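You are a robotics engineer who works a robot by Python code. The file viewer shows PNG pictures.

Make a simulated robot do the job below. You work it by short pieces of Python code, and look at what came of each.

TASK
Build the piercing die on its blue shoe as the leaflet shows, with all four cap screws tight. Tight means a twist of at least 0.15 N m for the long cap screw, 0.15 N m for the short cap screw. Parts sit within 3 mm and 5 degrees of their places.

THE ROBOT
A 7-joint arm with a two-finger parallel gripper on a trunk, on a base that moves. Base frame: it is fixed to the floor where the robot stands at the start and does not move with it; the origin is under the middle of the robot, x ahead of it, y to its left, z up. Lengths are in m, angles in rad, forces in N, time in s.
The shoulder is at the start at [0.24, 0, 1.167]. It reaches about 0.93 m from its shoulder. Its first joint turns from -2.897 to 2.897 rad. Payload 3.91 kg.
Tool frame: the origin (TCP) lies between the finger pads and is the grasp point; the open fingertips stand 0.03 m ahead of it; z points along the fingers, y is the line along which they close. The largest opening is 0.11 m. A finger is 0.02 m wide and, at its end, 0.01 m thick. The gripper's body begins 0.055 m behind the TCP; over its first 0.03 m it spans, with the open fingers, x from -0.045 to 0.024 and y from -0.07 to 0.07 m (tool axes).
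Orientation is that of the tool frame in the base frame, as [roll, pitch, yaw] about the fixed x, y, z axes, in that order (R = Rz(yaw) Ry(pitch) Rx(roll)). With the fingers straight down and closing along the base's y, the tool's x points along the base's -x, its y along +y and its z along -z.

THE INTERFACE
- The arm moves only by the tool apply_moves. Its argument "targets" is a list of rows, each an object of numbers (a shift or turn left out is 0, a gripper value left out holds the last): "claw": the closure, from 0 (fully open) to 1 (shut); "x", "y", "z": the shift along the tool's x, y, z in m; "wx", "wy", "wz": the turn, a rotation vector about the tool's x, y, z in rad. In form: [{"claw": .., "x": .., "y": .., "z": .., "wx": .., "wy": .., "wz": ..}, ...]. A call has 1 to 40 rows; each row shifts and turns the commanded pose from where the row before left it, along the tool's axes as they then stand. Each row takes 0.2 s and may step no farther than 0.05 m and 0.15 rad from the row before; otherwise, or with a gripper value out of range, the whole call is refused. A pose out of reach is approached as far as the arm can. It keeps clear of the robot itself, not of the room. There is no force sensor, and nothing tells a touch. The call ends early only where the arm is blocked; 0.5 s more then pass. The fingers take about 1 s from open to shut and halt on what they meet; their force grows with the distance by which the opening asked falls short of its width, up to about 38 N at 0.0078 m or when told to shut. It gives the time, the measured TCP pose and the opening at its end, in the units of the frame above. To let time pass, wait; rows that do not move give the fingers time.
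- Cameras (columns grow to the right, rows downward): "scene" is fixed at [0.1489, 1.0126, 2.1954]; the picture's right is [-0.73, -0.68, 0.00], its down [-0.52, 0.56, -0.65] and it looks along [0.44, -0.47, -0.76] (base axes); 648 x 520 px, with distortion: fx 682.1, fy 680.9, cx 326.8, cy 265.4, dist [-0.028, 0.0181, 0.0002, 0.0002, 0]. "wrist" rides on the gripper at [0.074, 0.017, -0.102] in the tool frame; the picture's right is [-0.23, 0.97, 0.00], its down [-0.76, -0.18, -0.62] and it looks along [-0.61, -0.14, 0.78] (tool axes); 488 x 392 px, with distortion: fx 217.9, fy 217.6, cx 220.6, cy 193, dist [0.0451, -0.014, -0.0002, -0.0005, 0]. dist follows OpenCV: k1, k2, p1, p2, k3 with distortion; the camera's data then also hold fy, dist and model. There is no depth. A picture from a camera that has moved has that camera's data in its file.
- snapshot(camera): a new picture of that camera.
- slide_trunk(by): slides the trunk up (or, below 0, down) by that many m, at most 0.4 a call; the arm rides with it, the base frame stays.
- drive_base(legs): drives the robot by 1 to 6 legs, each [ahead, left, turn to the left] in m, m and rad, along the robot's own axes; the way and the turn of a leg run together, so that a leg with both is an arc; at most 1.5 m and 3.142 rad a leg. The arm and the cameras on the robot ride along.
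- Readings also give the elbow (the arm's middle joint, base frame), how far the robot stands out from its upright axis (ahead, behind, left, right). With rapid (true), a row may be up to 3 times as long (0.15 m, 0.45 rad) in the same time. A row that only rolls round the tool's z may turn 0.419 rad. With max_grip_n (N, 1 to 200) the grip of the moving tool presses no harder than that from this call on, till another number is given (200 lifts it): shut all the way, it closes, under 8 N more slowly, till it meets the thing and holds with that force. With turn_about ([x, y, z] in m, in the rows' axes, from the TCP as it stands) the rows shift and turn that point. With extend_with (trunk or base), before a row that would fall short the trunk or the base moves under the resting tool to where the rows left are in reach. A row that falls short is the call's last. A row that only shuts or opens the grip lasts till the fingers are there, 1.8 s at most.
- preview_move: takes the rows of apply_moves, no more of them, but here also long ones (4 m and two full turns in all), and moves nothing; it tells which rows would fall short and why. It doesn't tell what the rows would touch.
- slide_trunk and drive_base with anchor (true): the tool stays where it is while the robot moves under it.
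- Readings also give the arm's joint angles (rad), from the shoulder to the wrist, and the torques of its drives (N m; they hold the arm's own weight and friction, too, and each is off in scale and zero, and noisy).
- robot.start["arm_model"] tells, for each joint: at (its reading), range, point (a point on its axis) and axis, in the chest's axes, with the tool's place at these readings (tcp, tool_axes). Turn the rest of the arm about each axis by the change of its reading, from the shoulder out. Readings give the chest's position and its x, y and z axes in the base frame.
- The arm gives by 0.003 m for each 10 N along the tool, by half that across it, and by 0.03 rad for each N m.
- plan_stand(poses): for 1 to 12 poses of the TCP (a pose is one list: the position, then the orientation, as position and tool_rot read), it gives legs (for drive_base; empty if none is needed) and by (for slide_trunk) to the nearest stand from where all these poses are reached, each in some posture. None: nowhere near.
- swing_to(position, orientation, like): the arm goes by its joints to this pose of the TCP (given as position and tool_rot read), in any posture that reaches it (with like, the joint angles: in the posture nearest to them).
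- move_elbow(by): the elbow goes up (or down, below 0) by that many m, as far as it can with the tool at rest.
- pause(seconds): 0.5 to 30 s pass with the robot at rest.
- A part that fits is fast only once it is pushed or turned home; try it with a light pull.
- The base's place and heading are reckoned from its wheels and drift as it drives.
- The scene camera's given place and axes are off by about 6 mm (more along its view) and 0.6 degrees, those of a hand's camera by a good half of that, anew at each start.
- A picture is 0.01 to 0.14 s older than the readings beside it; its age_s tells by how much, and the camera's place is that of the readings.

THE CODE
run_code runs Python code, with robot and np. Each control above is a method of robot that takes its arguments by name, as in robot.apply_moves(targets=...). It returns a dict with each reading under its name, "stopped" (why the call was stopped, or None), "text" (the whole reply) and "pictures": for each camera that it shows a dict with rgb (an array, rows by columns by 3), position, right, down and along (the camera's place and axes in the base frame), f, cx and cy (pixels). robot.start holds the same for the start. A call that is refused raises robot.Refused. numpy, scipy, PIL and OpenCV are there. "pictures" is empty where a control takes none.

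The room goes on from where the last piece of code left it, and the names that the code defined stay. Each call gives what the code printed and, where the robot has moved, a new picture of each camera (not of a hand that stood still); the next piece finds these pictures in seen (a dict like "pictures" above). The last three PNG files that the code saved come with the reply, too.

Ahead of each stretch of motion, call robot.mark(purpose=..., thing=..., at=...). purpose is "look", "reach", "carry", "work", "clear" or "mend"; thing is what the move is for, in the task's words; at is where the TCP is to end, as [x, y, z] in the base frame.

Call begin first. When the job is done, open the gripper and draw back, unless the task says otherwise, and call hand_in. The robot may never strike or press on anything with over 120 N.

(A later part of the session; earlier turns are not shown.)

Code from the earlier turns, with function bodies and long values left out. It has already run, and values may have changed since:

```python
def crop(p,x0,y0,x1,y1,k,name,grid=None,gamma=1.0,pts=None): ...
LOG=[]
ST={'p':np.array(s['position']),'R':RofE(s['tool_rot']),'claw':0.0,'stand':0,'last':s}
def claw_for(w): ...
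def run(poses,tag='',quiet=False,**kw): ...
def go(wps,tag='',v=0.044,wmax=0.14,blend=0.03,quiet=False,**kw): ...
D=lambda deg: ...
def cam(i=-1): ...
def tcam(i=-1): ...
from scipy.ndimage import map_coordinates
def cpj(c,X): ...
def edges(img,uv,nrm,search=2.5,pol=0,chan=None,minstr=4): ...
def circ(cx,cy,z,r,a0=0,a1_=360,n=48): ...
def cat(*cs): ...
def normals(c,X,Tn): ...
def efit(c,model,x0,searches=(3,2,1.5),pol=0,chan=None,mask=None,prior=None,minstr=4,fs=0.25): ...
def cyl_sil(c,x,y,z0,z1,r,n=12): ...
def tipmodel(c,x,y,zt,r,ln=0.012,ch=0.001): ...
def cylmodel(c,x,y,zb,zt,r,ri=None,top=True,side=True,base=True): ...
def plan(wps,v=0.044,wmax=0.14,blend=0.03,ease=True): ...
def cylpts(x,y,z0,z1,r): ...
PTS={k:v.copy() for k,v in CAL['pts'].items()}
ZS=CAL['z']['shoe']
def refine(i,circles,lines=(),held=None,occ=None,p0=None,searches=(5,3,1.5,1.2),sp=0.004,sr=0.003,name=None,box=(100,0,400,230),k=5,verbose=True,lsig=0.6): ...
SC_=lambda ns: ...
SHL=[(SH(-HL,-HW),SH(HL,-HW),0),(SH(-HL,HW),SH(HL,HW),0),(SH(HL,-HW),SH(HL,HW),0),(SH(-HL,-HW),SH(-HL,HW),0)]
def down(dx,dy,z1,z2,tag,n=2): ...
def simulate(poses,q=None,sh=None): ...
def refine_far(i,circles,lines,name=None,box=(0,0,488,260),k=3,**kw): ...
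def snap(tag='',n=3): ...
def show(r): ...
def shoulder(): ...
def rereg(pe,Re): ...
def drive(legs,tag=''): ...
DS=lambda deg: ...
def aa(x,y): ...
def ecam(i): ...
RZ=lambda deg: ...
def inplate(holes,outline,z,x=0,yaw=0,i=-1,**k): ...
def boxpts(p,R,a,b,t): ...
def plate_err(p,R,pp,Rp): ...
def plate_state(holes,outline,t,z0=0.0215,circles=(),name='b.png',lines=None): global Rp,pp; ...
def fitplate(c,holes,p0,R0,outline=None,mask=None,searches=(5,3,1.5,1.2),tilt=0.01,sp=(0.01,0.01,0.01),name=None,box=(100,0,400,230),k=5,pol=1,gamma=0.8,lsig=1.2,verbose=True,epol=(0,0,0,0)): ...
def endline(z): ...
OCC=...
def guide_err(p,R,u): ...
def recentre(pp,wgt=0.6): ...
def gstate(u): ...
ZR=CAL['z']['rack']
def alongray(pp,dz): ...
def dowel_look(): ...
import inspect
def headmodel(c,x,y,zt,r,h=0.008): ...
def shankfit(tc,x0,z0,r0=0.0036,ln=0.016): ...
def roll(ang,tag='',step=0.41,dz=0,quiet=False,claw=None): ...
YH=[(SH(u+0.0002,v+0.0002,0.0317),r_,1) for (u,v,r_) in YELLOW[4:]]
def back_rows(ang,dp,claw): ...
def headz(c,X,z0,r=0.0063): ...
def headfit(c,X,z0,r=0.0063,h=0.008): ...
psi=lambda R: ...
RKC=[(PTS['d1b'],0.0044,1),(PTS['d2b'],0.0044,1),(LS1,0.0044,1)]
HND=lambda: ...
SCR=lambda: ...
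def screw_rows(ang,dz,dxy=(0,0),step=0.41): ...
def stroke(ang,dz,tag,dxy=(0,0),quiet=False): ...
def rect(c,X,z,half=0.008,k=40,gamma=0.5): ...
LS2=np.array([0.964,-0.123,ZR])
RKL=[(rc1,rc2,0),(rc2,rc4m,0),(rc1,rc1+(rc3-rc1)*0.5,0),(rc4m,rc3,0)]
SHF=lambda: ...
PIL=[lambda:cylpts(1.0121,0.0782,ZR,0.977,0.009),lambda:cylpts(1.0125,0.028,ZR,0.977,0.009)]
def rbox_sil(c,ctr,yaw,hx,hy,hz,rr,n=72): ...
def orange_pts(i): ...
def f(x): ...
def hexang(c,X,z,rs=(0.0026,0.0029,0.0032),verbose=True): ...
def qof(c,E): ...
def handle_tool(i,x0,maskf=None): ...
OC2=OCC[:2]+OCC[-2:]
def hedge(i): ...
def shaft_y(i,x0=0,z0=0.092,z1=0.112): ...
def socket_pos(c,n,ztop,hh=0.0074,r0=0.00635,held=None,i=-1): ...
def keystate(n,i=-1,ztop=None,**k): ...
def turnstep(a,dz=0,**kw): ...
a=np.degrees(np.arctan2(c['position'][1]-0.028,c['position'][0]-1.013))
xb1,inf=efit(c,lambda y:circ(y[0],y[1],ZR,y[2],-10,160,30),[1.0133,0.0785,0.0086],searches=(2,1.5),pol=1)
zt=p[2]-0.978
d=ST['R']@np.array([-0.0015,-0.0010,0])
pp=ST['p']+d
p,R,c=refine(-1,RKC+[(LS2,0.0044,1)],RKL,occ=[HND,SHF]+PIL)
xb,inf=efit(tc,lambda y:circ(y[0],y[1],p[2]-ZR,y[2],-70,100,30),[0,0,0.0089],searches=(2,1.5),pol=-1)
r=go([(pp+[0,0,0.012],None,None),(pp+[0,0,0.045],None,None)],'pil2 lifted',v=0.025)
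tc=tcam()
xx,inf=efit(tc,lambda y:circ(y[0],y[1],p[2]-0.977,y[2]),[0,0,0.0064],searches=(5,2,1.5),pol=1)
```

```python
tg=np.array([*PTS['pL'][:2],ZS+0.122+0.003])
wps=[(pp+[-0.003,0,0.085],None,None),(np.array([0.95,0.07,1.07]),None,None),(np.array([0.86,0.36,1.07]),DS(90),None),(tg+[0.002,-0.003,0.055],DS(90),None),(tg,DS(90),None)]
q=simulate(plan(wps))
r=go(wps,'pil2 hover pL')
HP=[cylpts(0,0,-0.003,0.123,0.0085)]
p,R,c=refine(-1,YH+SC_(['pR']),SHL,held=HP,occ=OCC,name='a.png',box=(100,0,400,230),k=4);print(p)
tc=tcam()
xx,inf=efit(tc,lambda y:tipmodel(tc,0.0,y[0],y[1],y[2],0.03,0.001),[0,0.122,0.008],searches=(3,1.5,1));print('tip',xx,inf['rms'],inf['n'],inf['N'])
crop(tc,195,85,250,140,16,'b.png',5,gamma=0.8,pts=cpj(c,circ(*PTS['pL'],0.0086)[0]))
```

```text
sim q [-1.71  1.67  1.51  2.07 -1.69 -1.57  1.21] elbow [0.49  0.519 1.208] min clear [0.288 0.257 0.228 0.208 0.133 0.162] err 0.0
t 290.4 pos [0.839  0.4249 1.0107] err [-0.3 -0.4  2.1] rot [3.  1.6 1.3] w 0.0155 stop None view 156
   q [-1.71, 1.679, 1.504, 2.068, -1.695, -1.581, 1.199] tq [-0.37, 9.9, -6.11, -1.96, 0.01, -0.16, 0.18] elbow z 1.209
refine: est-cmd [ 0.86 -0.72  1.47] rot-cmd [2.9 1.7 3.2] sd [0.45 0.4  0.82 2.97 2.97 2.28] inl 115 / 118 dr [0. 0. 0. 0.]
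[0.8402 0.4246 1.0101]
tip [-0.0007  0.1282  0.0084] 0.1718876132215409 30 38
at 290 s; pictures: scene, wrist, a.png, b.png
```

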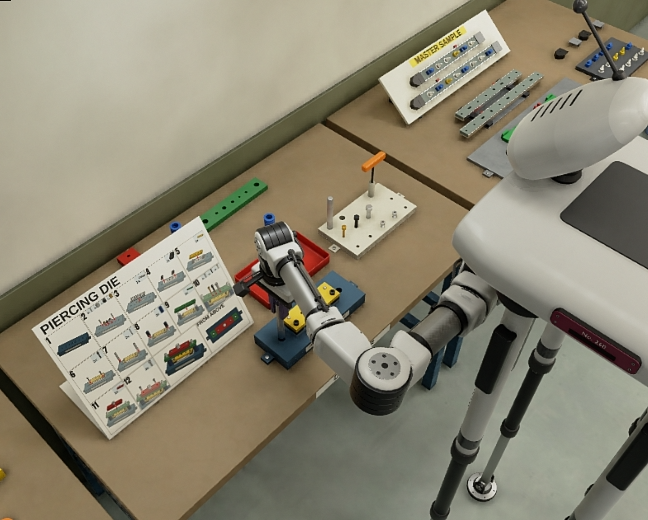

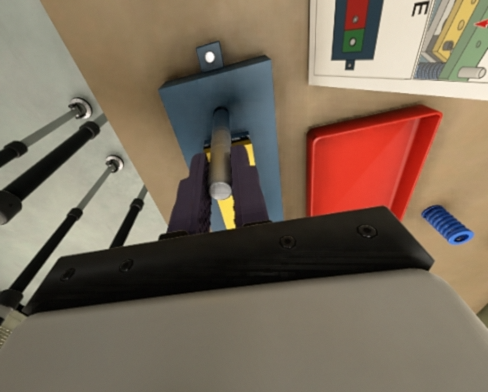

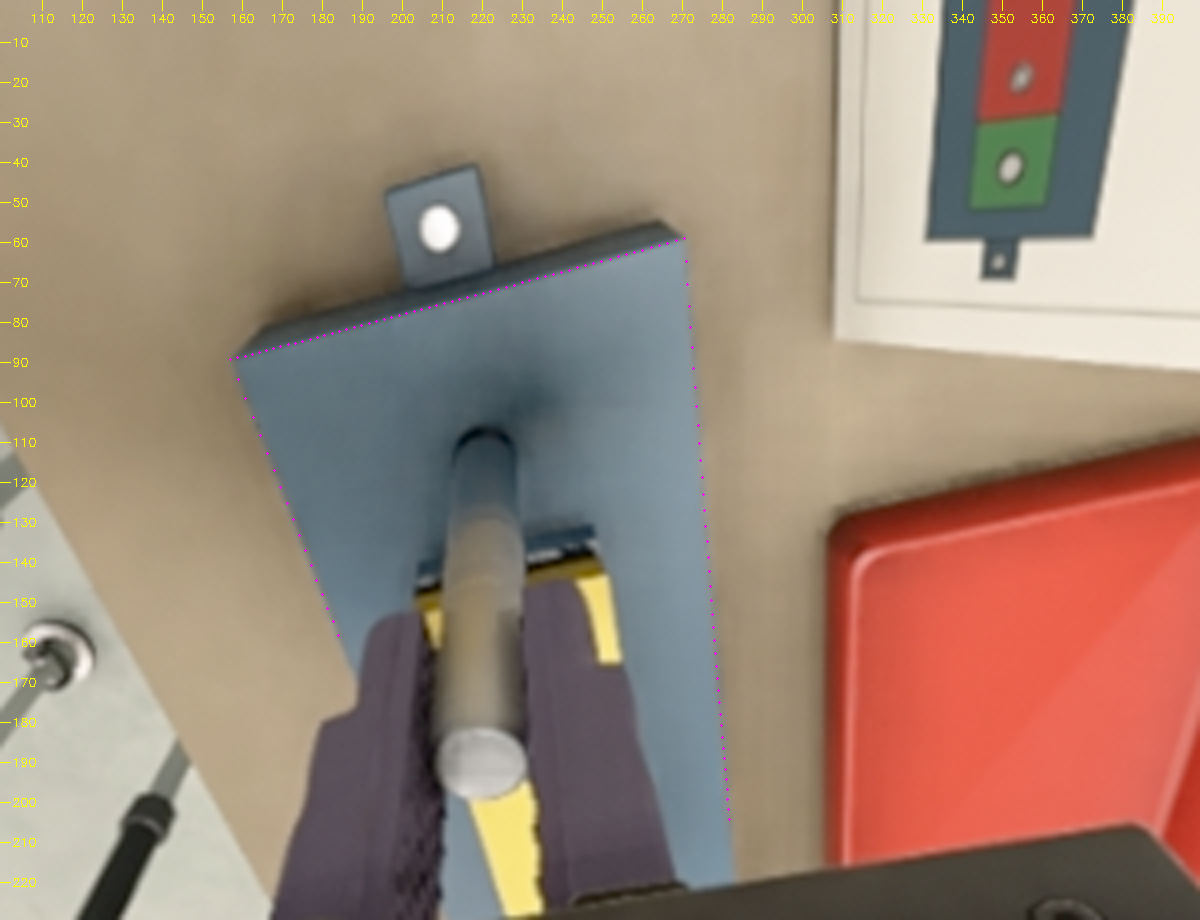

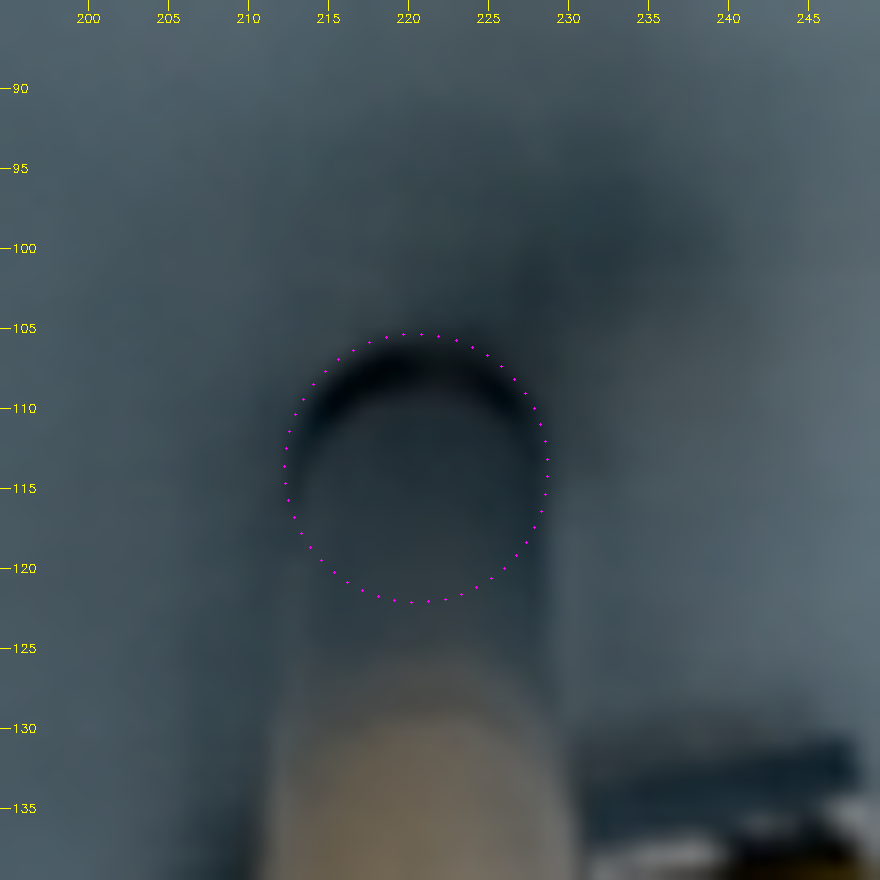

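```python
r=down(-0.4,0.0,3,11,'pil2 in1',n=2)
p,R,c=refine(-1,YH+SC_(['pR']),SHL,held=HP,occ=OCC);print(p,'tip depth',(ZS-(p[2]-0.122))*1e3)
if (p-ST['p'])[2]<0.003:
    r=down(0,0,5,15,'pil2 in2',n=2)
    p,R,c=refine(-1,YH+SC_(['pR']),SHL,held=HP,occ=OCC);print(p,'tip depth',(ZS-(p[2]-0.122))*1e3)
tc=tcam();xx,inf=efit(tc,lambda y:circ(y[0],y[1],-0.0032,y[2]),[0,0,0.0064],searches=(5,2,1.5),pol=0);print('top in tool',xx,inf['rms'],inf['n'])
crop(tc,180,80,260,210,8,'b.png',10,gamma=0.8)
```

```text
t 291.4 pos [0.8394 0.4245 1.0005] err [ 0.4 -0.8  2.9] rot [3.  1.6 1.3] w 0.0155 stop None view 157
   q [-1.712, 1.663, 1.524, 2.073, -1.672, -1.571, 1.197] tq [0.0, 9.69, -5.81, -1.27, 0.16, -0.18, 0.22] elbow z 1.2017
refine: est-cmd [ 0.61 -0.73  2.07] rot-cmd [2.9 1.8 3.8] sd [0.43 0.37 0.76 2.97 2.97 2.39] inl 113 / 118 dr [0. 0. 0. 0.]
[0.8396 0.4246 0.9997] tip depth 5.931221608545645
t 292.4 pos [0.8388 0.4246 0.9852] err [-0.2 -0.7  2.6] rot [-3.  -0.6  3.3] w 0.0155 stop None view 158
   q [-1.716, 1.639, 1.55, 2.075, -1.641, -1.553, 1.199] tq [-0.29, 9.74, -5.7, -1.8, 0.5, -0.49, 0.23] elbow z 1.1931
refine: est-cmd [0.38 0.04 1.83] rot-cmd [-2.9 -0.6  3.6] sd [0.38 0.33 0.7  2.97 2.96 2.01] inl 110 / 115 dr [0. 0. 0. 0.]
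[0.8393 0.4253 0.9844] tip depth 21.165039478573398
top in tool [-0.0005 -0.0005  0.0067] 0.20789415375192533 36
at 292 s; pictures: scene, wrist, b.png
```

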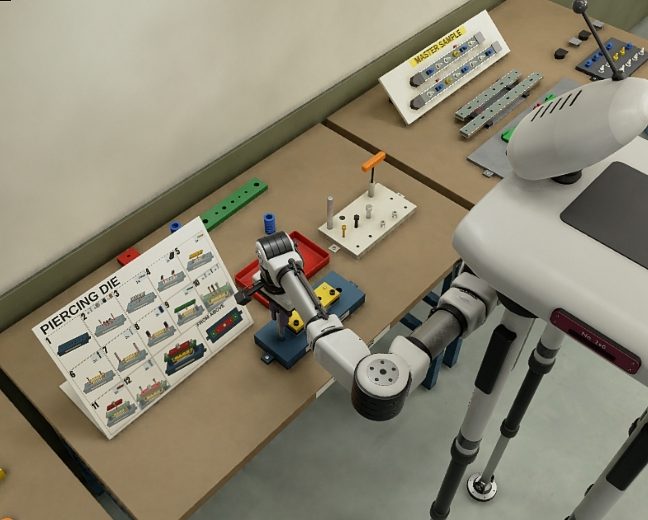

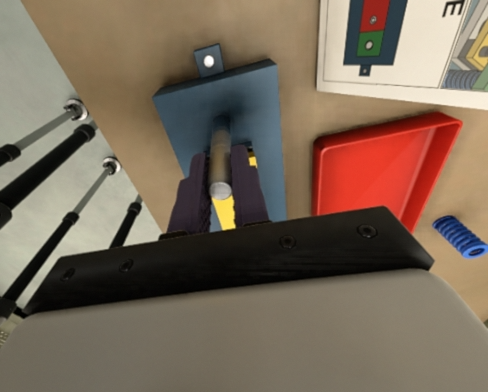

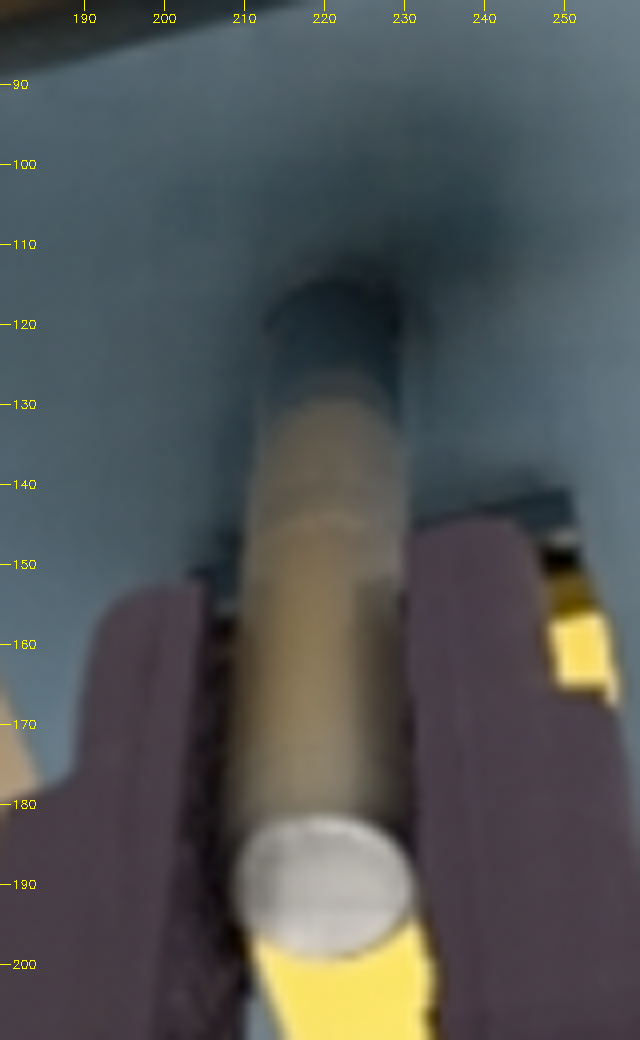

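```python
for i in (94,96,99):
    c_=ecam(i);X=PTS['pR'];a=np.degrees(np.arctan2(c_['position'][1]-X[1],c_['position'][0]-X[0]))
    best=[]
    for dep in np.arange(0.01,0.036,0.001):
        uv,nr=normals(c_,*circ(X[0],X[1],ZS-dep,0.0084,a+130,a+230,20));E,st,ok=edges(c_['rgb'],uv,nr,0.5,-1,None,0)
        g=map_coordinates(c_['rgb'].astype(float).mean(2),[(uv-nr*0.6)[:,1],(uv-nr*0.6)[:,0]],order=3)-map_coordinates(c_['rgb'].astype(float).mean(2),[(uv+nr*0.6)[:,1],(uv+nr*0.6)[:,0]],order=3)
        best.append((abs(g.mean()).round(1),round(dep*1e3)))
    print(i,sorted(best)[::-1][:4])
robot.mark(purpose="work",thing="guide pillar",at=[0.8394,0.4253,0.98])
r=down(0,0,3,9,'pil2 in3',n=2)
p,R,c=refine(-1,YH+SC_(['pR']),SHL,held=HP,occ=OCC);print(p,'tip depth',(ZS-(p[2]-0.122))*1e3)
tc=tcam();xx,inf=efit(tc,lambda y:circ(y[0],y[1],-0.0032,y[2]),[0,0,0.0064],searches=(5,2,1.5),pol=0);print('top in tool',xx,inf['rms'],inf['n'])
```

```text
94 [(np.float64(17.2), 24), (np.float64(16.9), 25), (np.float64(16.5), 23), (np.float64(15.6), 26)]
96 [(np.float64(16.3), 25), (np.float64(15.8), 24), (np.float64(15.3), 26), (np.float64(13.6), 23)]
99 [(np.float64(16.6), 25), (np.float64(15.9), 26), (np.float64(15.8), 24), (np.float64(13.9), 27)]
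t 293.3 pos [0.8392 0.4258 0.9793] err [0.3 0.5 5.7] rot [ 3.  -3.6  2.3] w 0.0155 stop None view 159
   q [-1.716, 1.628, 1.562, 2.079, -1.625, -1.546, 1.196] tq [-2.41, 7.92, -3.23, -1.16, 0.35, -0.56, 0.3] elbow z 1.1893
refine: est-cmd [ 0.   -0.65  4.67] rot-cmd [ 2.8 -3.4  4.7] sd [0.37 0.31 0.69 2.98 2.97 2.34] inl 106 / 112 dr [0. 0. 0. 0.]
[0.839  0.4247 0.9783] tip depth 27.32622959170483
top in tool [-0.0005 -0.0005  0.0067] 0.20638978480399964 38
at 293 s; pictures: scene, wrist
```

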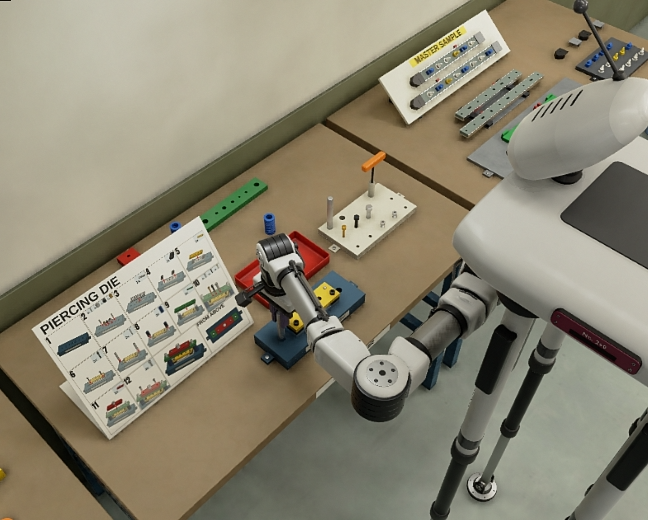

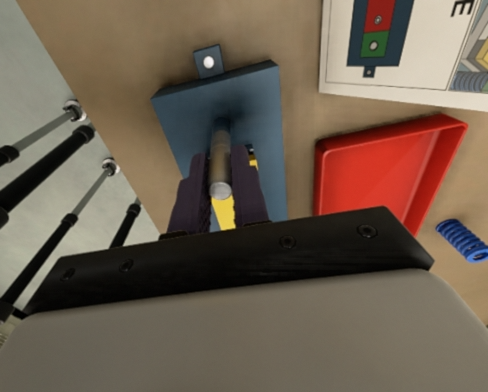

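```python
r=down(0,0,2,3.8,'pil2 press',n=1)
p,R,c=refine(-1,YH+SC_(['pR']),SHL,held=HP,occ=OCC);print(p,'tip depth',(ZS-(p[2]-0.122))*1e3)
tc=tcam();xx,inf=efit(tc,lambda y:circ(y[0],y[1],-0.0032,y[2]),[0,0,0.0064],searches=(5,2,1.5),pol=0);print('top in tool',xx,inf['rms'],inf['n'])
zp=p[2]
r=down(0,0,-5,-9.3,'pil2 pull',n=1)
p,R,c=refine(-1,YH+SC_(['pR']),SHL,held=HP,occ=OCC);print(p,'rose',(p[2]-zp)*1e3)
tc=tcam();xx,inf=efit(tc,lambda y:circ(y[0],y[1],-0.0032,y[2]),[0,0,0.0064],searches=(5,2,1.5),pol=0);print('top in tool',xx,inf['rms'],inf['n'])
```

```text
t 294.0 pos [0.8391 0.4256 0.9793] err [0.2 0.3 9.5] rot [ 3.  -5.6  2.3] w 0.0155 stop None view 160
   q [-1.714, 1.627, 1.562, 2.079, -1.621, -1.548, 1.196] tq [-1.54, 7.29, -1.19, -0.96, 0.31, -0.4, 0.22] elbow z 1.1893
refine: est-cmd [-0.15 -0.68  8.58] rot-cmd [ 3.  -5.4  3.7] sd [0.37 0.31 0.69 2.97 2.97 2.14] inl 104 / 112 dr [0. 0. 0. 0.]
[0.8388 0.4246 0.9784] tip depth 27.221875867809775
top in tool [-0.0005 -0.0004  0.0067] 0.18340259554598934 37
t 294.8 pos [0.8388 0.4235 0.9801] err [-0.2 -1.8  1. ] rot [ 6.1 -6.5  2.3] w 0.0155 stop None view 161
   q [-1.717, 1.635, 1.566, 2.086, -1.623, -1.539, 1.192] tq [-1.49, 9.48, -5.12, -0.22, -0.43, -0.61, 0.17] elbow z 1.1933
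refine: est-cmd [-0.31 -1.08  0.32] rot-cmd [ 6.  -6.4  4. ] sd [0.37 0.31 0.67 2.97 2.97 2.21] inl 107 / 113 dr [0. 0. 0. 0.]
[0.8387 0.4242 0.9794] rose 1.040800833312594
top in tool [-0.0005 -0.0004  0.0067] 0.20336663390133877 37
at 295 s; pictures: scene, wrist
```

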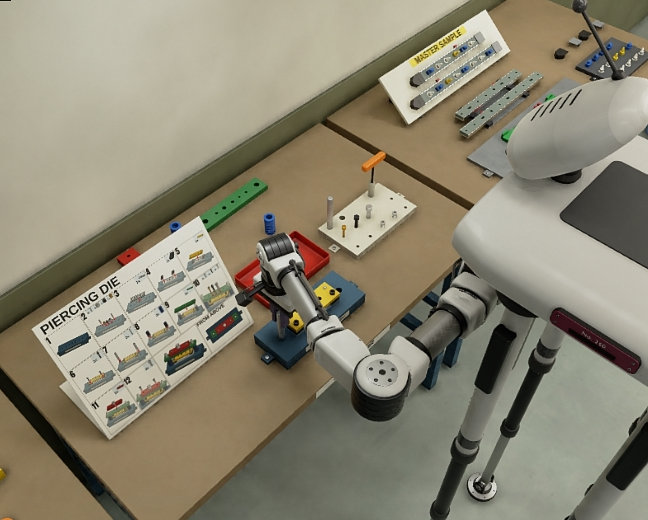

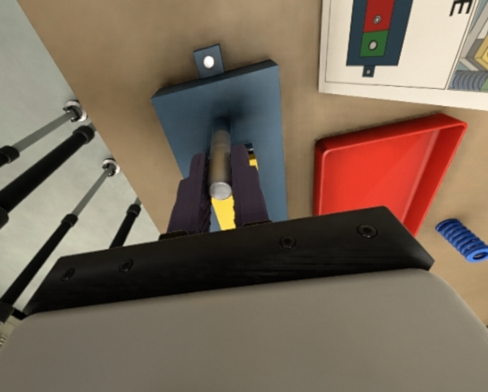

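```python
p0=ST['p'].copy()
r=run([(p0+[0.0003,0.0003,-0.004],ST['R'],None)],'pil2 reseat',quiet=True)
robot.mark(purpose="clear",thing="guide pillar",at=[0.8394,0.4253,1.03])
p0=ST['p'].copy()
r=run([(p0,ST['R'],claw_for(0.036)),(p0+[0,0,0.015],ST['R'],None),(p0+[0,0,0.048],ST['R'],None)],'pil2 left')
p,R,c=refine(-1,YH+SC_(['pR']),SHL,held=None,occ=OCC+[lambda:cylpts(*PTS['pL'][:2],ZS,0.982,0.009)]);print(p)
xx,inf=efit(c,lambda y:circ(y[0],y[1],0.9816,y[2]),[*PTS['pL'][:2],0.0064],searches=(4,2,1.5),pol=-1);print('top',xx,PTS['pL'],inf['rms'],inf['n'])
robot.mark(purpose="reach",thing="guide pillar",at=[1.0126,0.0778,0.974])
tg=np.array([1.0112,0.0778,1.017])
r=go([(np.array([0.85,0.40,1.04]),None,None),(tg+[-0.01,0.02,0.02],D(90.6),None),(tg,D(90.6),None)],'pil1 hover')
PIL=PIL[:1]
p,R,c=refine(-1,RKC+[(LS2,0.0044,1),(np.array([1.0131,0.0275,ZR]),0.0088,1)],RKL,occ=[HND,SHF]+PIL,name='a.png',box=(0,0,488,260),k=3);print(p)
xx,inf=efit(c,lambda y:circ(y[0],y[1],0.977,y[2]),[1.0126,0.0778,0.0064],searches=(4,2,1.5),pol=-1);print('top',xx,inf['rms'],inf['n'])
```

```text
t 296.8 pos [0.8374 0.4263 1.0247] err [-1.8  0.7  1.6] rot [-2.   2.6  3.3] w 0.0364 stop None view 163
   q [-1.716, 1.696, 1.475, 2.059, -1.731, -1.599, 1.206] tq [0.48, 8.84, -5.23, -2.13, 0.25, -0.18, 0.23] elbow z 1.2179
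refine: est-cmd [-0.98 -0.5   1.57] rot-cmd [-1.7  2.6  4.5] sd [0.5  0.43 0.89 2.95 2.97 2.16] inl 112 / 114 dr [0. 0. 0. 0.]
[0.8383 0.4251 1.0247]
top [0.839  0.4248 0.0064] [0.8394 0.4253 0.8836] 0.2078651799050908 41
t 299.3 pos [1.0114 0.0779 1.0182] err [0.2 0.1 1.2] rot [-2.   4.6  0.4] w 0.0364 stop None view 164
   q [-0.723, 1.742, 1.578, 1.749, -1.744, -1.536, 0.539] tq [-1.22, 10.53, -5.96, -1.86, 0.28, -0.13, 0.17] elbow z 1.2318
refine: est-cmd [1.02 1.44 3.23] rot-cmd [-1.5  2.9  6.5] sd [0.58 0.51 0.56 2.77 3.33 2.24] inl 175 / 183 dr [-0.17 -0.28  0.    0.   -0.26]
[1.0122 0.0792 1.0202]
top [1.0122 0.0782 0.0064] 0.14629917775862758 48
at 299 s; pictures: scene, wrist, a.png
```

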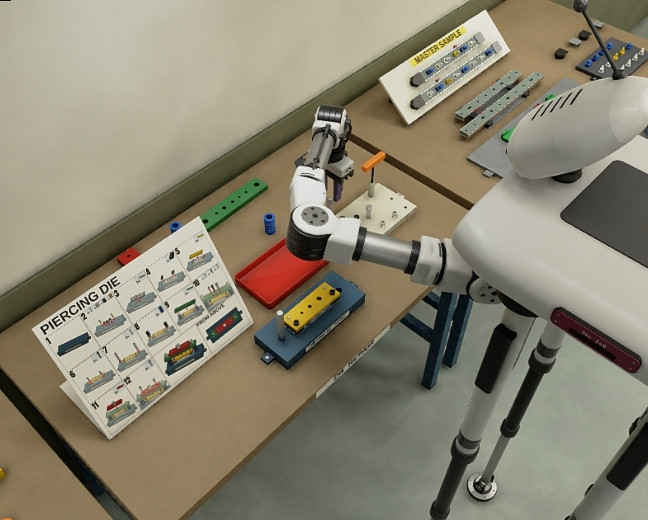

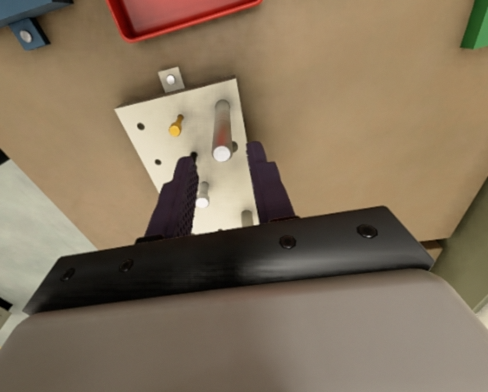

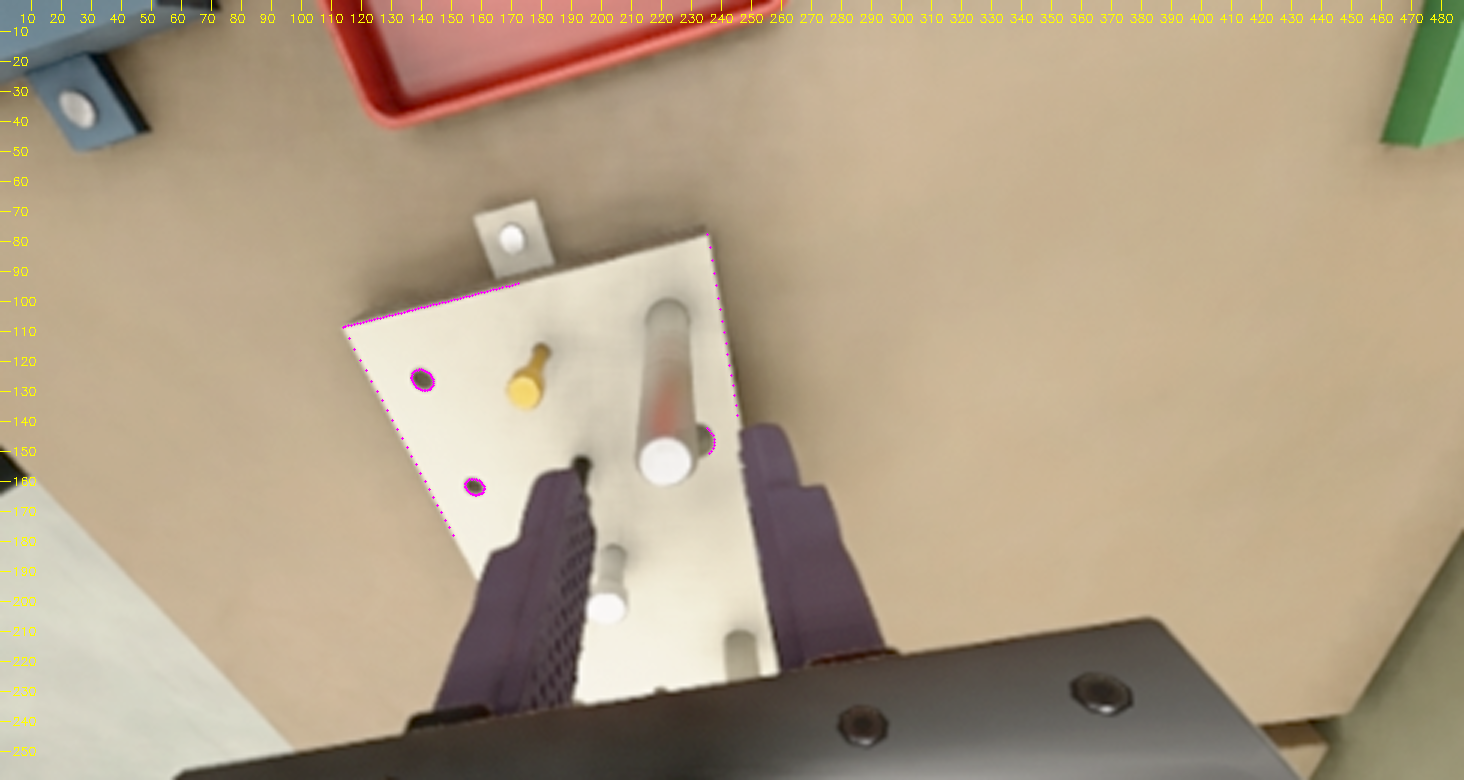

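```python
RKC2=RKC+[(LS2,0.0044,1)]
r=down(0.1,-1.2,20,46,'pil1 grasp',n=2)
p,R,c=refine(-1,RKC2,RKL,occ=[HND,SHF]+PIL);print(p)
tc=tcam();zt=p[2]-0.977
xx,inf=efit(tc,lambda y:circ(y[0],y[1],zt,y[2]),[0,0,0.0064],searches=(5,2,1.5),pol=1);print('top in tool',xx,zt,inf['rms'],inf['n'])
assert inf['n']>30 and np.hypot(*xx[:2])<0.003
d=ST['R']@np.array([xx[0]*0.8,xx[1]+0.0004,0]);pp=ST['p']+d
r=run([(pp,ST['R'],1.0),(pp,ST['R'],None)],'pil1 closed')
assert 0.012<r['gripper_width']<0.018
p,R,c=refine(-1,RKC2,RKL,occ=[HND,SHF]+PIL);print(p);zt=p[2]-0.977
tc=tcam();xb,inf=efit(tc,lambda y:circ(y[0],y[1],p[2]-ZR,y[2],-70,100,30),[0,0,0.0089],searches=(2,1.5),pol=-1);print('base in tool',xb,inf['rms'],inf['n'],'vertical',R.T@[0,0,-1])
xx,inf=efit(tc,lambda y:circ(y[0],y[1],zt,y[2]),[0,0,0.0064],searches=(5,2,1.5),pol=1);print('top in tool',xx,zt,inf['rms'],inf['n'])
robot.mark(purpose="carry",thing="guide pillar",at=[0.8408,0.2288,0.98])
r=go([(pp+[0,0,0.012],None,None),(pp+[0,0,0.045],None,None)],'pil1 lifted',v=0.025)
tc=tcam();xx,inf=efit(tc,lambda y:circ(y[0],y[1],zt,y[2]),[0,0,0.0064],searches=(5,2,1.5),pol=1);print('top in tool',xx,inf['rms'],inf['n'])
for i in (155,-1):
    E,st,ok=edges(LOG[i]['pic']['rgb'],np.array([(u,108.5) for u in (219,220,221,222)],float),np.tile([0,1.],(4,1)),3,1);print(E[:,1].round(2))
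    t_=tcam(i);xx,inf=efit(t_,lambda y:cat(*cyl_sil(t_,0,y[0],0.06,0.105,y[1],20)[0]),[0,0.008],searches=(2.5,1.5));print(xx,inf['rms'],inf['n'])
crop(tc,180,80,260,210,8,'b.png',10,gamma=1.2)
```

```text
t 300.3 pos [1.0118 0.0756 0.9702] err [ 0.5 -1.  -0.8] rot [-3.1  4.6  2.4] w 0.0364 stop None view 165
   q [-0.717, 1.684, 1.649, 1.761, -1.674, -1.473, 0.525] tq [-1.06, 10.77, -6.03, -1.36, 0.16, -0.15, 0.25] elbow z 1.2079
refine: est-cmd [1.29 0.72 0.64] rot-cmd [-3.4  4.9  9.6] sd [0.38 0.43 0.51 2.61 2.96 2.73] inl 158 / 160 dr [-0.12 -0.18  0.    0.  ]
[1.0126 0.0773 0.9716]
top in tool [ 0.0011 -0.0001  0.0064] -0.005360042493018136 0.14134770821746437 47
t 301.5 pos [1.0122 0.077  0.9713] err [ 0.6 -0.5  0.3] rot [-3.   2.6  2.4] w 0.0153 stop None view 166
   q [-0.717, 1.684, 1.648, 1.761, -1.674, -1.473, 0.525] tq [-0.37, 10.64, -5.62, -1.32, 0.05, -0.21, 0.22] elbow z 1.2054
refine: est-cmd [0.98 0.31 1.42] rot-cmd [-3.7  2.9 10.9] sd [0.38 0.4  0.5  2.65 2.95 2.36] inl 174 / 177 dr [-0.09 -0.23  0.    0.  ]
[1.0125 0.0778 0.9724]
base in tool [0.0012 0.0004 0.0087] 0.0776513139593444 30 vertical [0.0037 0.003  1.    ]
top in tool [ 0.0008 -0.0008  0.0064] -0.004579021487073676 0.20704567445607203 44
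t 302.3 pos [1.0104 0.0784 1.017 ] err [-1.2  0.9  1. ] rot [-3.   2.6  0.4] w 0.0153 stop None view 167
   q [-0.724, 1.744, 1.581, 1.754, -1.744, -1.529, 0.536] tq [-0.16, 11.45, -6.39, -2.52, 0.02, -0.24, 0.2] elbow z 1.2321
top in tool [ 0.0009 -0.0006  0.0065] 0.20436770257902984 42
[108.89 108.61 108.58 108.68]
[-0.0002  0.0079] 0.13288078930285335 40
[107.73 107.57 107.54 107.6 ]
[-0.0004  0.008 ] 0.14688888693278826 39
at 302 s; pictures: scene, wrist, b.png
```

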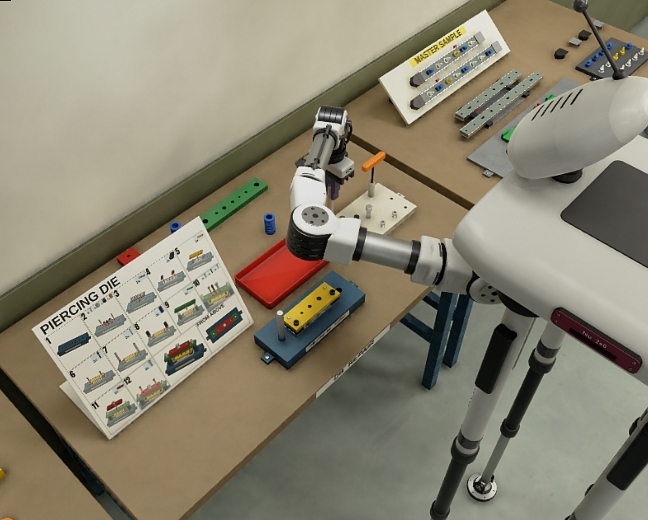

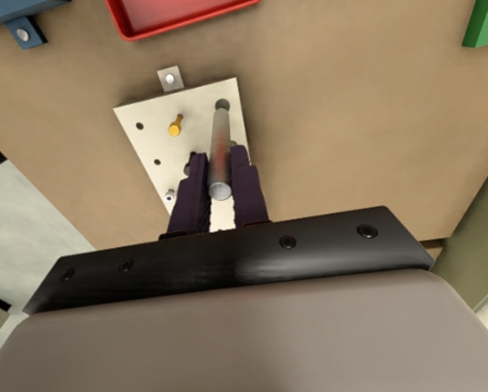

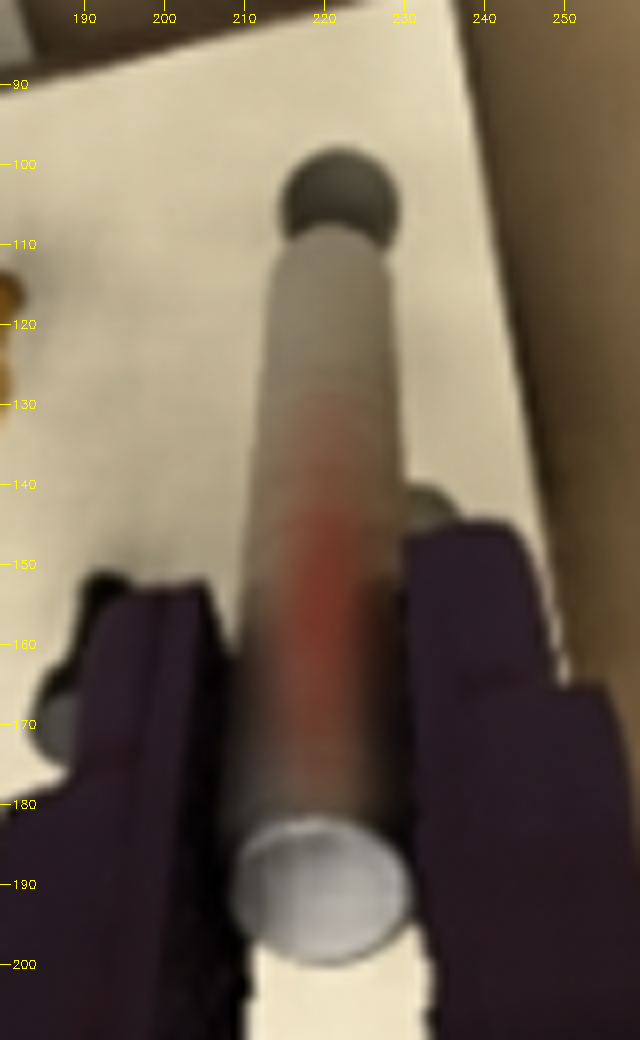

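```python
tipP=np.array([0.0015,-0.0001,0.1186])
tg=np.array([PTS['pR'][0],PTS['pR'][1]-0.001,ZS+0.1186+0.003])
wps=[(pp+[-0.003,0,0.075],None,None),(np.array([0.96,0.11,1.055]),None,None),(tg+[0.005,-0.008,0.04],DS(90),None),(tg,DS(90),None)]
r=go(wps,'pil1 hover pR')
PLL=lambda:cylpts(*PTS['pL'][:2],ZS,0.982,0.009)
HP=[cylpts(0.001,0,-0.005,0.12,0.0085)]
p,R,c=refine(-1,YH,SHL,held=HP,occ=OC2+[PLL],name='a.png',box=(100,0,400,230),k=4);print(p)
tip=p+R@tipP;print('tip',tip,(PTS['pR']-tip)*1e3)
xb,inf=efit(c,lambda y:circ(y[0],y[1],ZS,0.0086,10,140,30),PTS['pR'][:2],searches=(2,1.5),pol=1);print('hole arc',xb,inf['rms'],inf['n'])
crop(c,195,85,250,140,16,'b.png',5,gamma=0.8,pts=cpj(c,circ(*PTS['pR'],0.0086)[0]))
```

```text
t 304.3 pos [0.8393 0.2277 1.0068] err [-1.6 -0.1  1.6] rot [-3.   4.6  3.3] w 0.0153 stop None view 168
   q [-1.388, 1.71, 1.497, 2.346, -1.728, -1.525, 0.6] tq [-0.12, 8.38, -5.14, -2.1, 0.15, -0.16, 0.21] elbow z 1.2226
refine: est-cmd [-4.37 -1.56  0.88] rot-cmd [  4.5 -23.6   4.8] sd [0.52 0.19 0.45 1.81 4.26 2.52] inl 101 / 137 dr [-0.88  0.    0.  ]
[0.8365 0.2262 1.0061]
tip [0.8391 0.2283 0.8875] [ 1.696   0.5216 -3.9191]
hole arc [0.8403 0.2286] 0.08295439882541018 30
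at 304 s; pictures: scene, wrist, a.png, b.png
```

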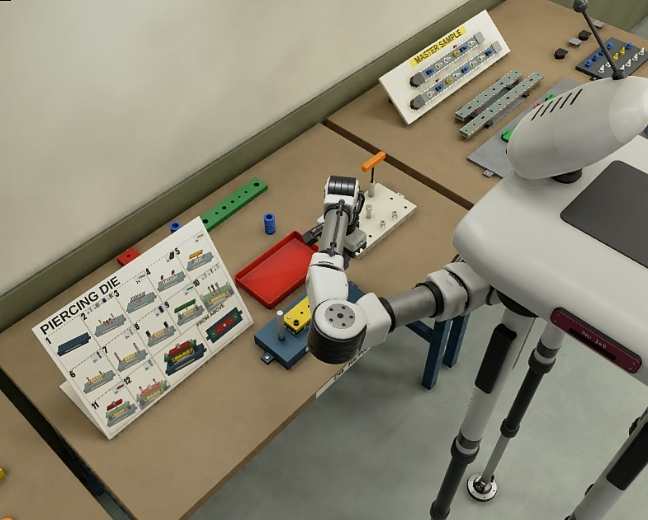

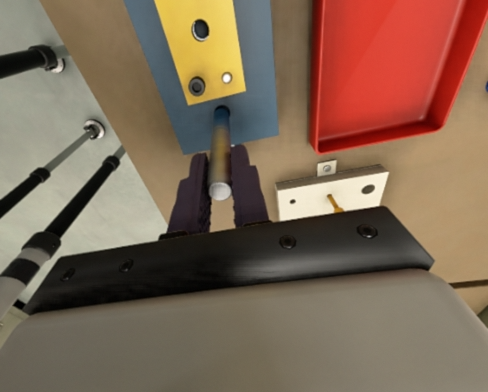

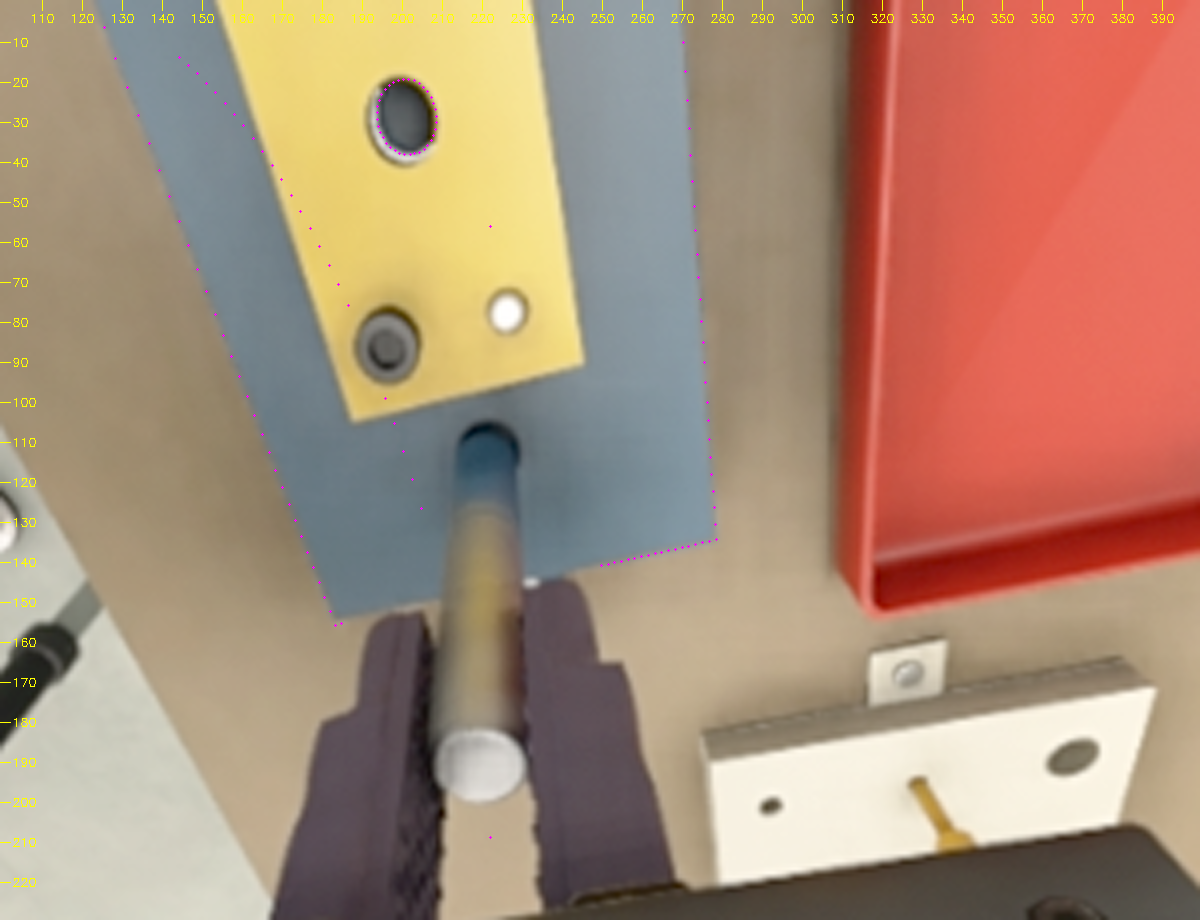

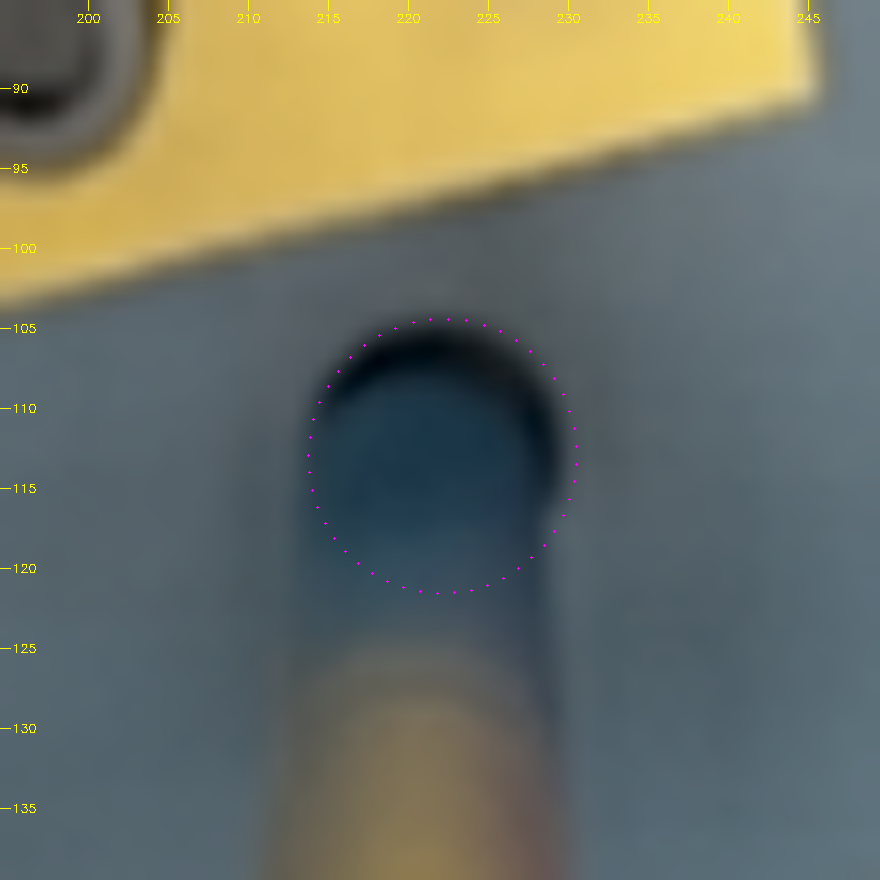

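```python
src=inspect.getsource(refine)
src=src.replace("ok=gmask(i,ex)(uv)&","Qc=(X-c['position'])@camR(c)\n        ok=(np.hypot(Qc[:,0],Qc[:,1])<1.55*Qc[:,2])&gmask(i,ex)(uv)&")
REFSRC=src;exec(src)
p,R,c=refine(-1,[],SHL,held=HP,occ=OC2+[PLL]);print(p)
tip=p+R@tipP;xb,inf=efit(c,lambda y:circ(y[0],y[1],ZS,0.0086,10,140,30),PTS['pR'][:2],searches=(2,1.5),pol=1);d=((xb+PTS['pR'][:2])/2-tip[:2])*1e3;print('tip',tip,'hole',xb,d)
r=down(d[0],d[1],2,11,'pil1 in1',n=2)
p,R,c=refine(-1,[],SHL,held=HP,occ=OC2+[PLL]);print(p,'tip depth',(ZS-(p[2]-0.1186))*1e3,p+R@tipP)
if (p-ST['p'])[2]<0.003:
    robot.mark(purpose="work",thing="guide pillar",at=[0.8408,0.2288,0.977])
    r=down(0,0,8,(p[2]-0.1186-(ZS-0.025))*1e3+5,'pil1 in2',n=3)
    p,R,c=refine(-1,[],SHL,held=HP,occ=OC2+[PLL]);print(p,'tip depth',(ZS-(p[2]-0.1186))*1e3,'top',p[2]+0.0046)
tc=tcam();xx,inf=efit(tc,lambda y:circ(y[0],y[1],-0.0046,y[2]),[0,0,0.0064],searches=(5,2,1.5),pol=0);print('top in tool',xx,inf['rms'],inf['n'])
```

```text
refine: est-cmd [-0.55 -0.77  0.86] rot-cmd [-3.2  4.7  3.2] sd [0.44 0.65 0.65 2.94 2.96 2.45] inl 72 / 74 dr []
[0.8403 0.227  1.0061]
tip [0.8396 0.2281 0.8875] hole [0.8407 0.2285] [1.1469 0.488 ]
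t 305.4 pos [0.8413 0.2273 0.9958] err [-0.7 -1.   1.6] rot [-0.   0.6  3.3] w 0.0153 stop None view 169
   q [-1.381, 1.696, 1.529, 2.346, -1.691, -1.515, 0.595] tq [-0.03, 8.57, -5.11, -2.33, 0.48, -0.19, 0.21] elbow z 1.2182
refine: est-cmd [-0.76 -0.91  0.08] rot-cmd [0.1 0.8 3.8] sd [0.4  0.62 0.59 2.93 2.96 2.39] inl 74 / 75 dr []
[0.8412 0.2274 0.9943] tip depth 7.923461247905439 [0.841  0.2289 0.8757]
t 306.7 pos [0.8421 0.2266 0.9764] err [ 0.1 -1.7  4.3] rot [-0.   0.6  3.3] w 0.0153 stop None view 170
   q [-1.377, 1.682, 1.578, 2.349, -1.648, -1.487, 0.592] tq [-0.19, 6.77, -2.75, -2.02, 1.07, -0.18, 0.24] elbow z 1.2115
refine: est-cmd [-0.61 -0.93  4.95] rot-cmd [0.4 0.6 3.7] sd [0.36 0.67 0.53 2.95 2.99 2.46] inl 61 / 62 dr []
[0.8414 0.2273 0.9771] tip depth 25.1265052390921 top 0.9816705391565844
top in tool [ 0.0007 -0.0006  0.0066] 0.19935393762866083 45
at 307 s; pictures: scene, wrist
```

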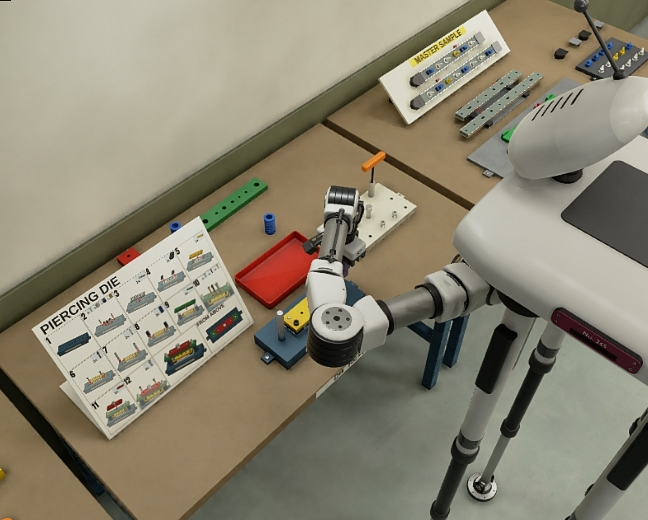

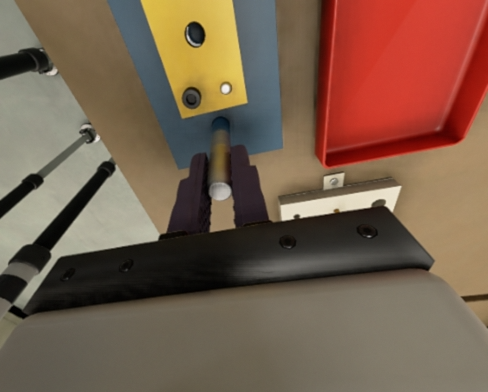

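```python
robot.mark(purpose="clear",thing="guide pillar",at=[0.8408,0.2288,1.03])
p0=ST['p']+[-0.0003,0,0.003]
r=run([(p0,ST['R'],None),(p0,ST['R'],claw_for(0.046)),(p0+[0,0,0.015],ST['R'],None),(p0+[0,0,0.048],ST['R'],None)],'pil1 left')
PRR=lambda:cylpts(*PTS['pR'][:2],ZS,0.982,0.009)
p,R,c=refine(-1,[],SHL,held=None,occ=OC2+[PLL,PRR]);print(p)
xx,inf=efit(c,lambda y:circ(y[0],y[1],0.9816,y[2]),[*PTS['pR'][:2],0.0064],searches=(4,2,1.5),pol=-1);print('top',xx,PTS['pR'],inf['rms'],inf['n'])
robot.mark(purpose="reach",thing="blue spring",at=[1.1327,0.1855,0.905])
tg=np.array([1.1322,0.1855,0.955])
wps=[(np.array([0.87,0.225,1.035]),None,None),(tg+[-0.03,0.003,0.05],D(90),None),(tg,D(90),None)]
q=simulate(plan(wps))
r=go(wps,'spring1 hover')
c=cam();crop(c,170,70,280,190,8,'b.png',10,gamma=0.7)
print(r['text'])
```

```text
t 308.4 pos [0.8403 0.2286 1.0251] err [-1.4  0.3  2. ] rot [1.  0.4 2.3] w 0.0465 stop None view 171
   q [-1.391, 1.735, 1.45, 2.335, -1.773, -1.543, 0.607] tq [0.3, 7.46, -4.66, -2.24, 0.09, -0.17, 0.23] elbow z 1.233
refine: est-cmd [-0.81  0.07  1.45] rot-cmd [1.2 0.6 3. ] sd [0.48 0.65 0.73 2.94 2.93 2.38] inl 96 / 97 dr []
[0.8409 0.2283 1.0246]
top [0.8408 0.2283 0.0065] [0.8408 0.2288 0.8836] 0.23219482022749166 47
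sim q [-0.66  1.61  1.66  1.24 -1.64 -1.5   0.99] elbow [0.812 0.352 1.182] min clear [0.25  0.216 0.155 0.187 0.182 0.118] err 0.0
t 310.7 pos [1.1302 0.1839 0.9587] err [-2.  -1.6  3.7] rot [2.  4.6 2.9] w 0.0465 stop None view 172
   q [-0.658, 1.618, 1.655, 1.244, -1.642, -1.511, 0.988] tq [-0.76, 13.72, -5.34, -1.11, 0.28, -0.13, 0.22] elbow z 1.1845
clock: 310.7
position: [1.1325, 0.1755, 0.9587]
tool_rot: [-3.137, -0.002, 1.567]
gripper_width: 0.0465
joint angles: [-0.658, 1.618, 1.655, 1.244, -1.642, -1.511, 0.988]
joint torques: [-0.76, 13.72, -5.34, -1.11, 0.28, -0.13, 0.22]
elbow: [0.8151, 0.3446, 1.1845]
joints allow a turn about the tool's z of: [1.92, -4.014]
trunk travel left (down, up): [-0.684, -0.002]
robot x, y, heading: [0.2646, 0.1565, -0.008]
stands out: [0.921, 0.34, 0.34, 0.34]
chest position: [0.4079, 0.1555, 1.1703]
chest axes: [[1.0, -0.0071, 0.0], [0.0071, 1.0, 0.0], [0.0, 0.0, 1.0]]
at 311 s; pictures: scene, wrist, b.png
```

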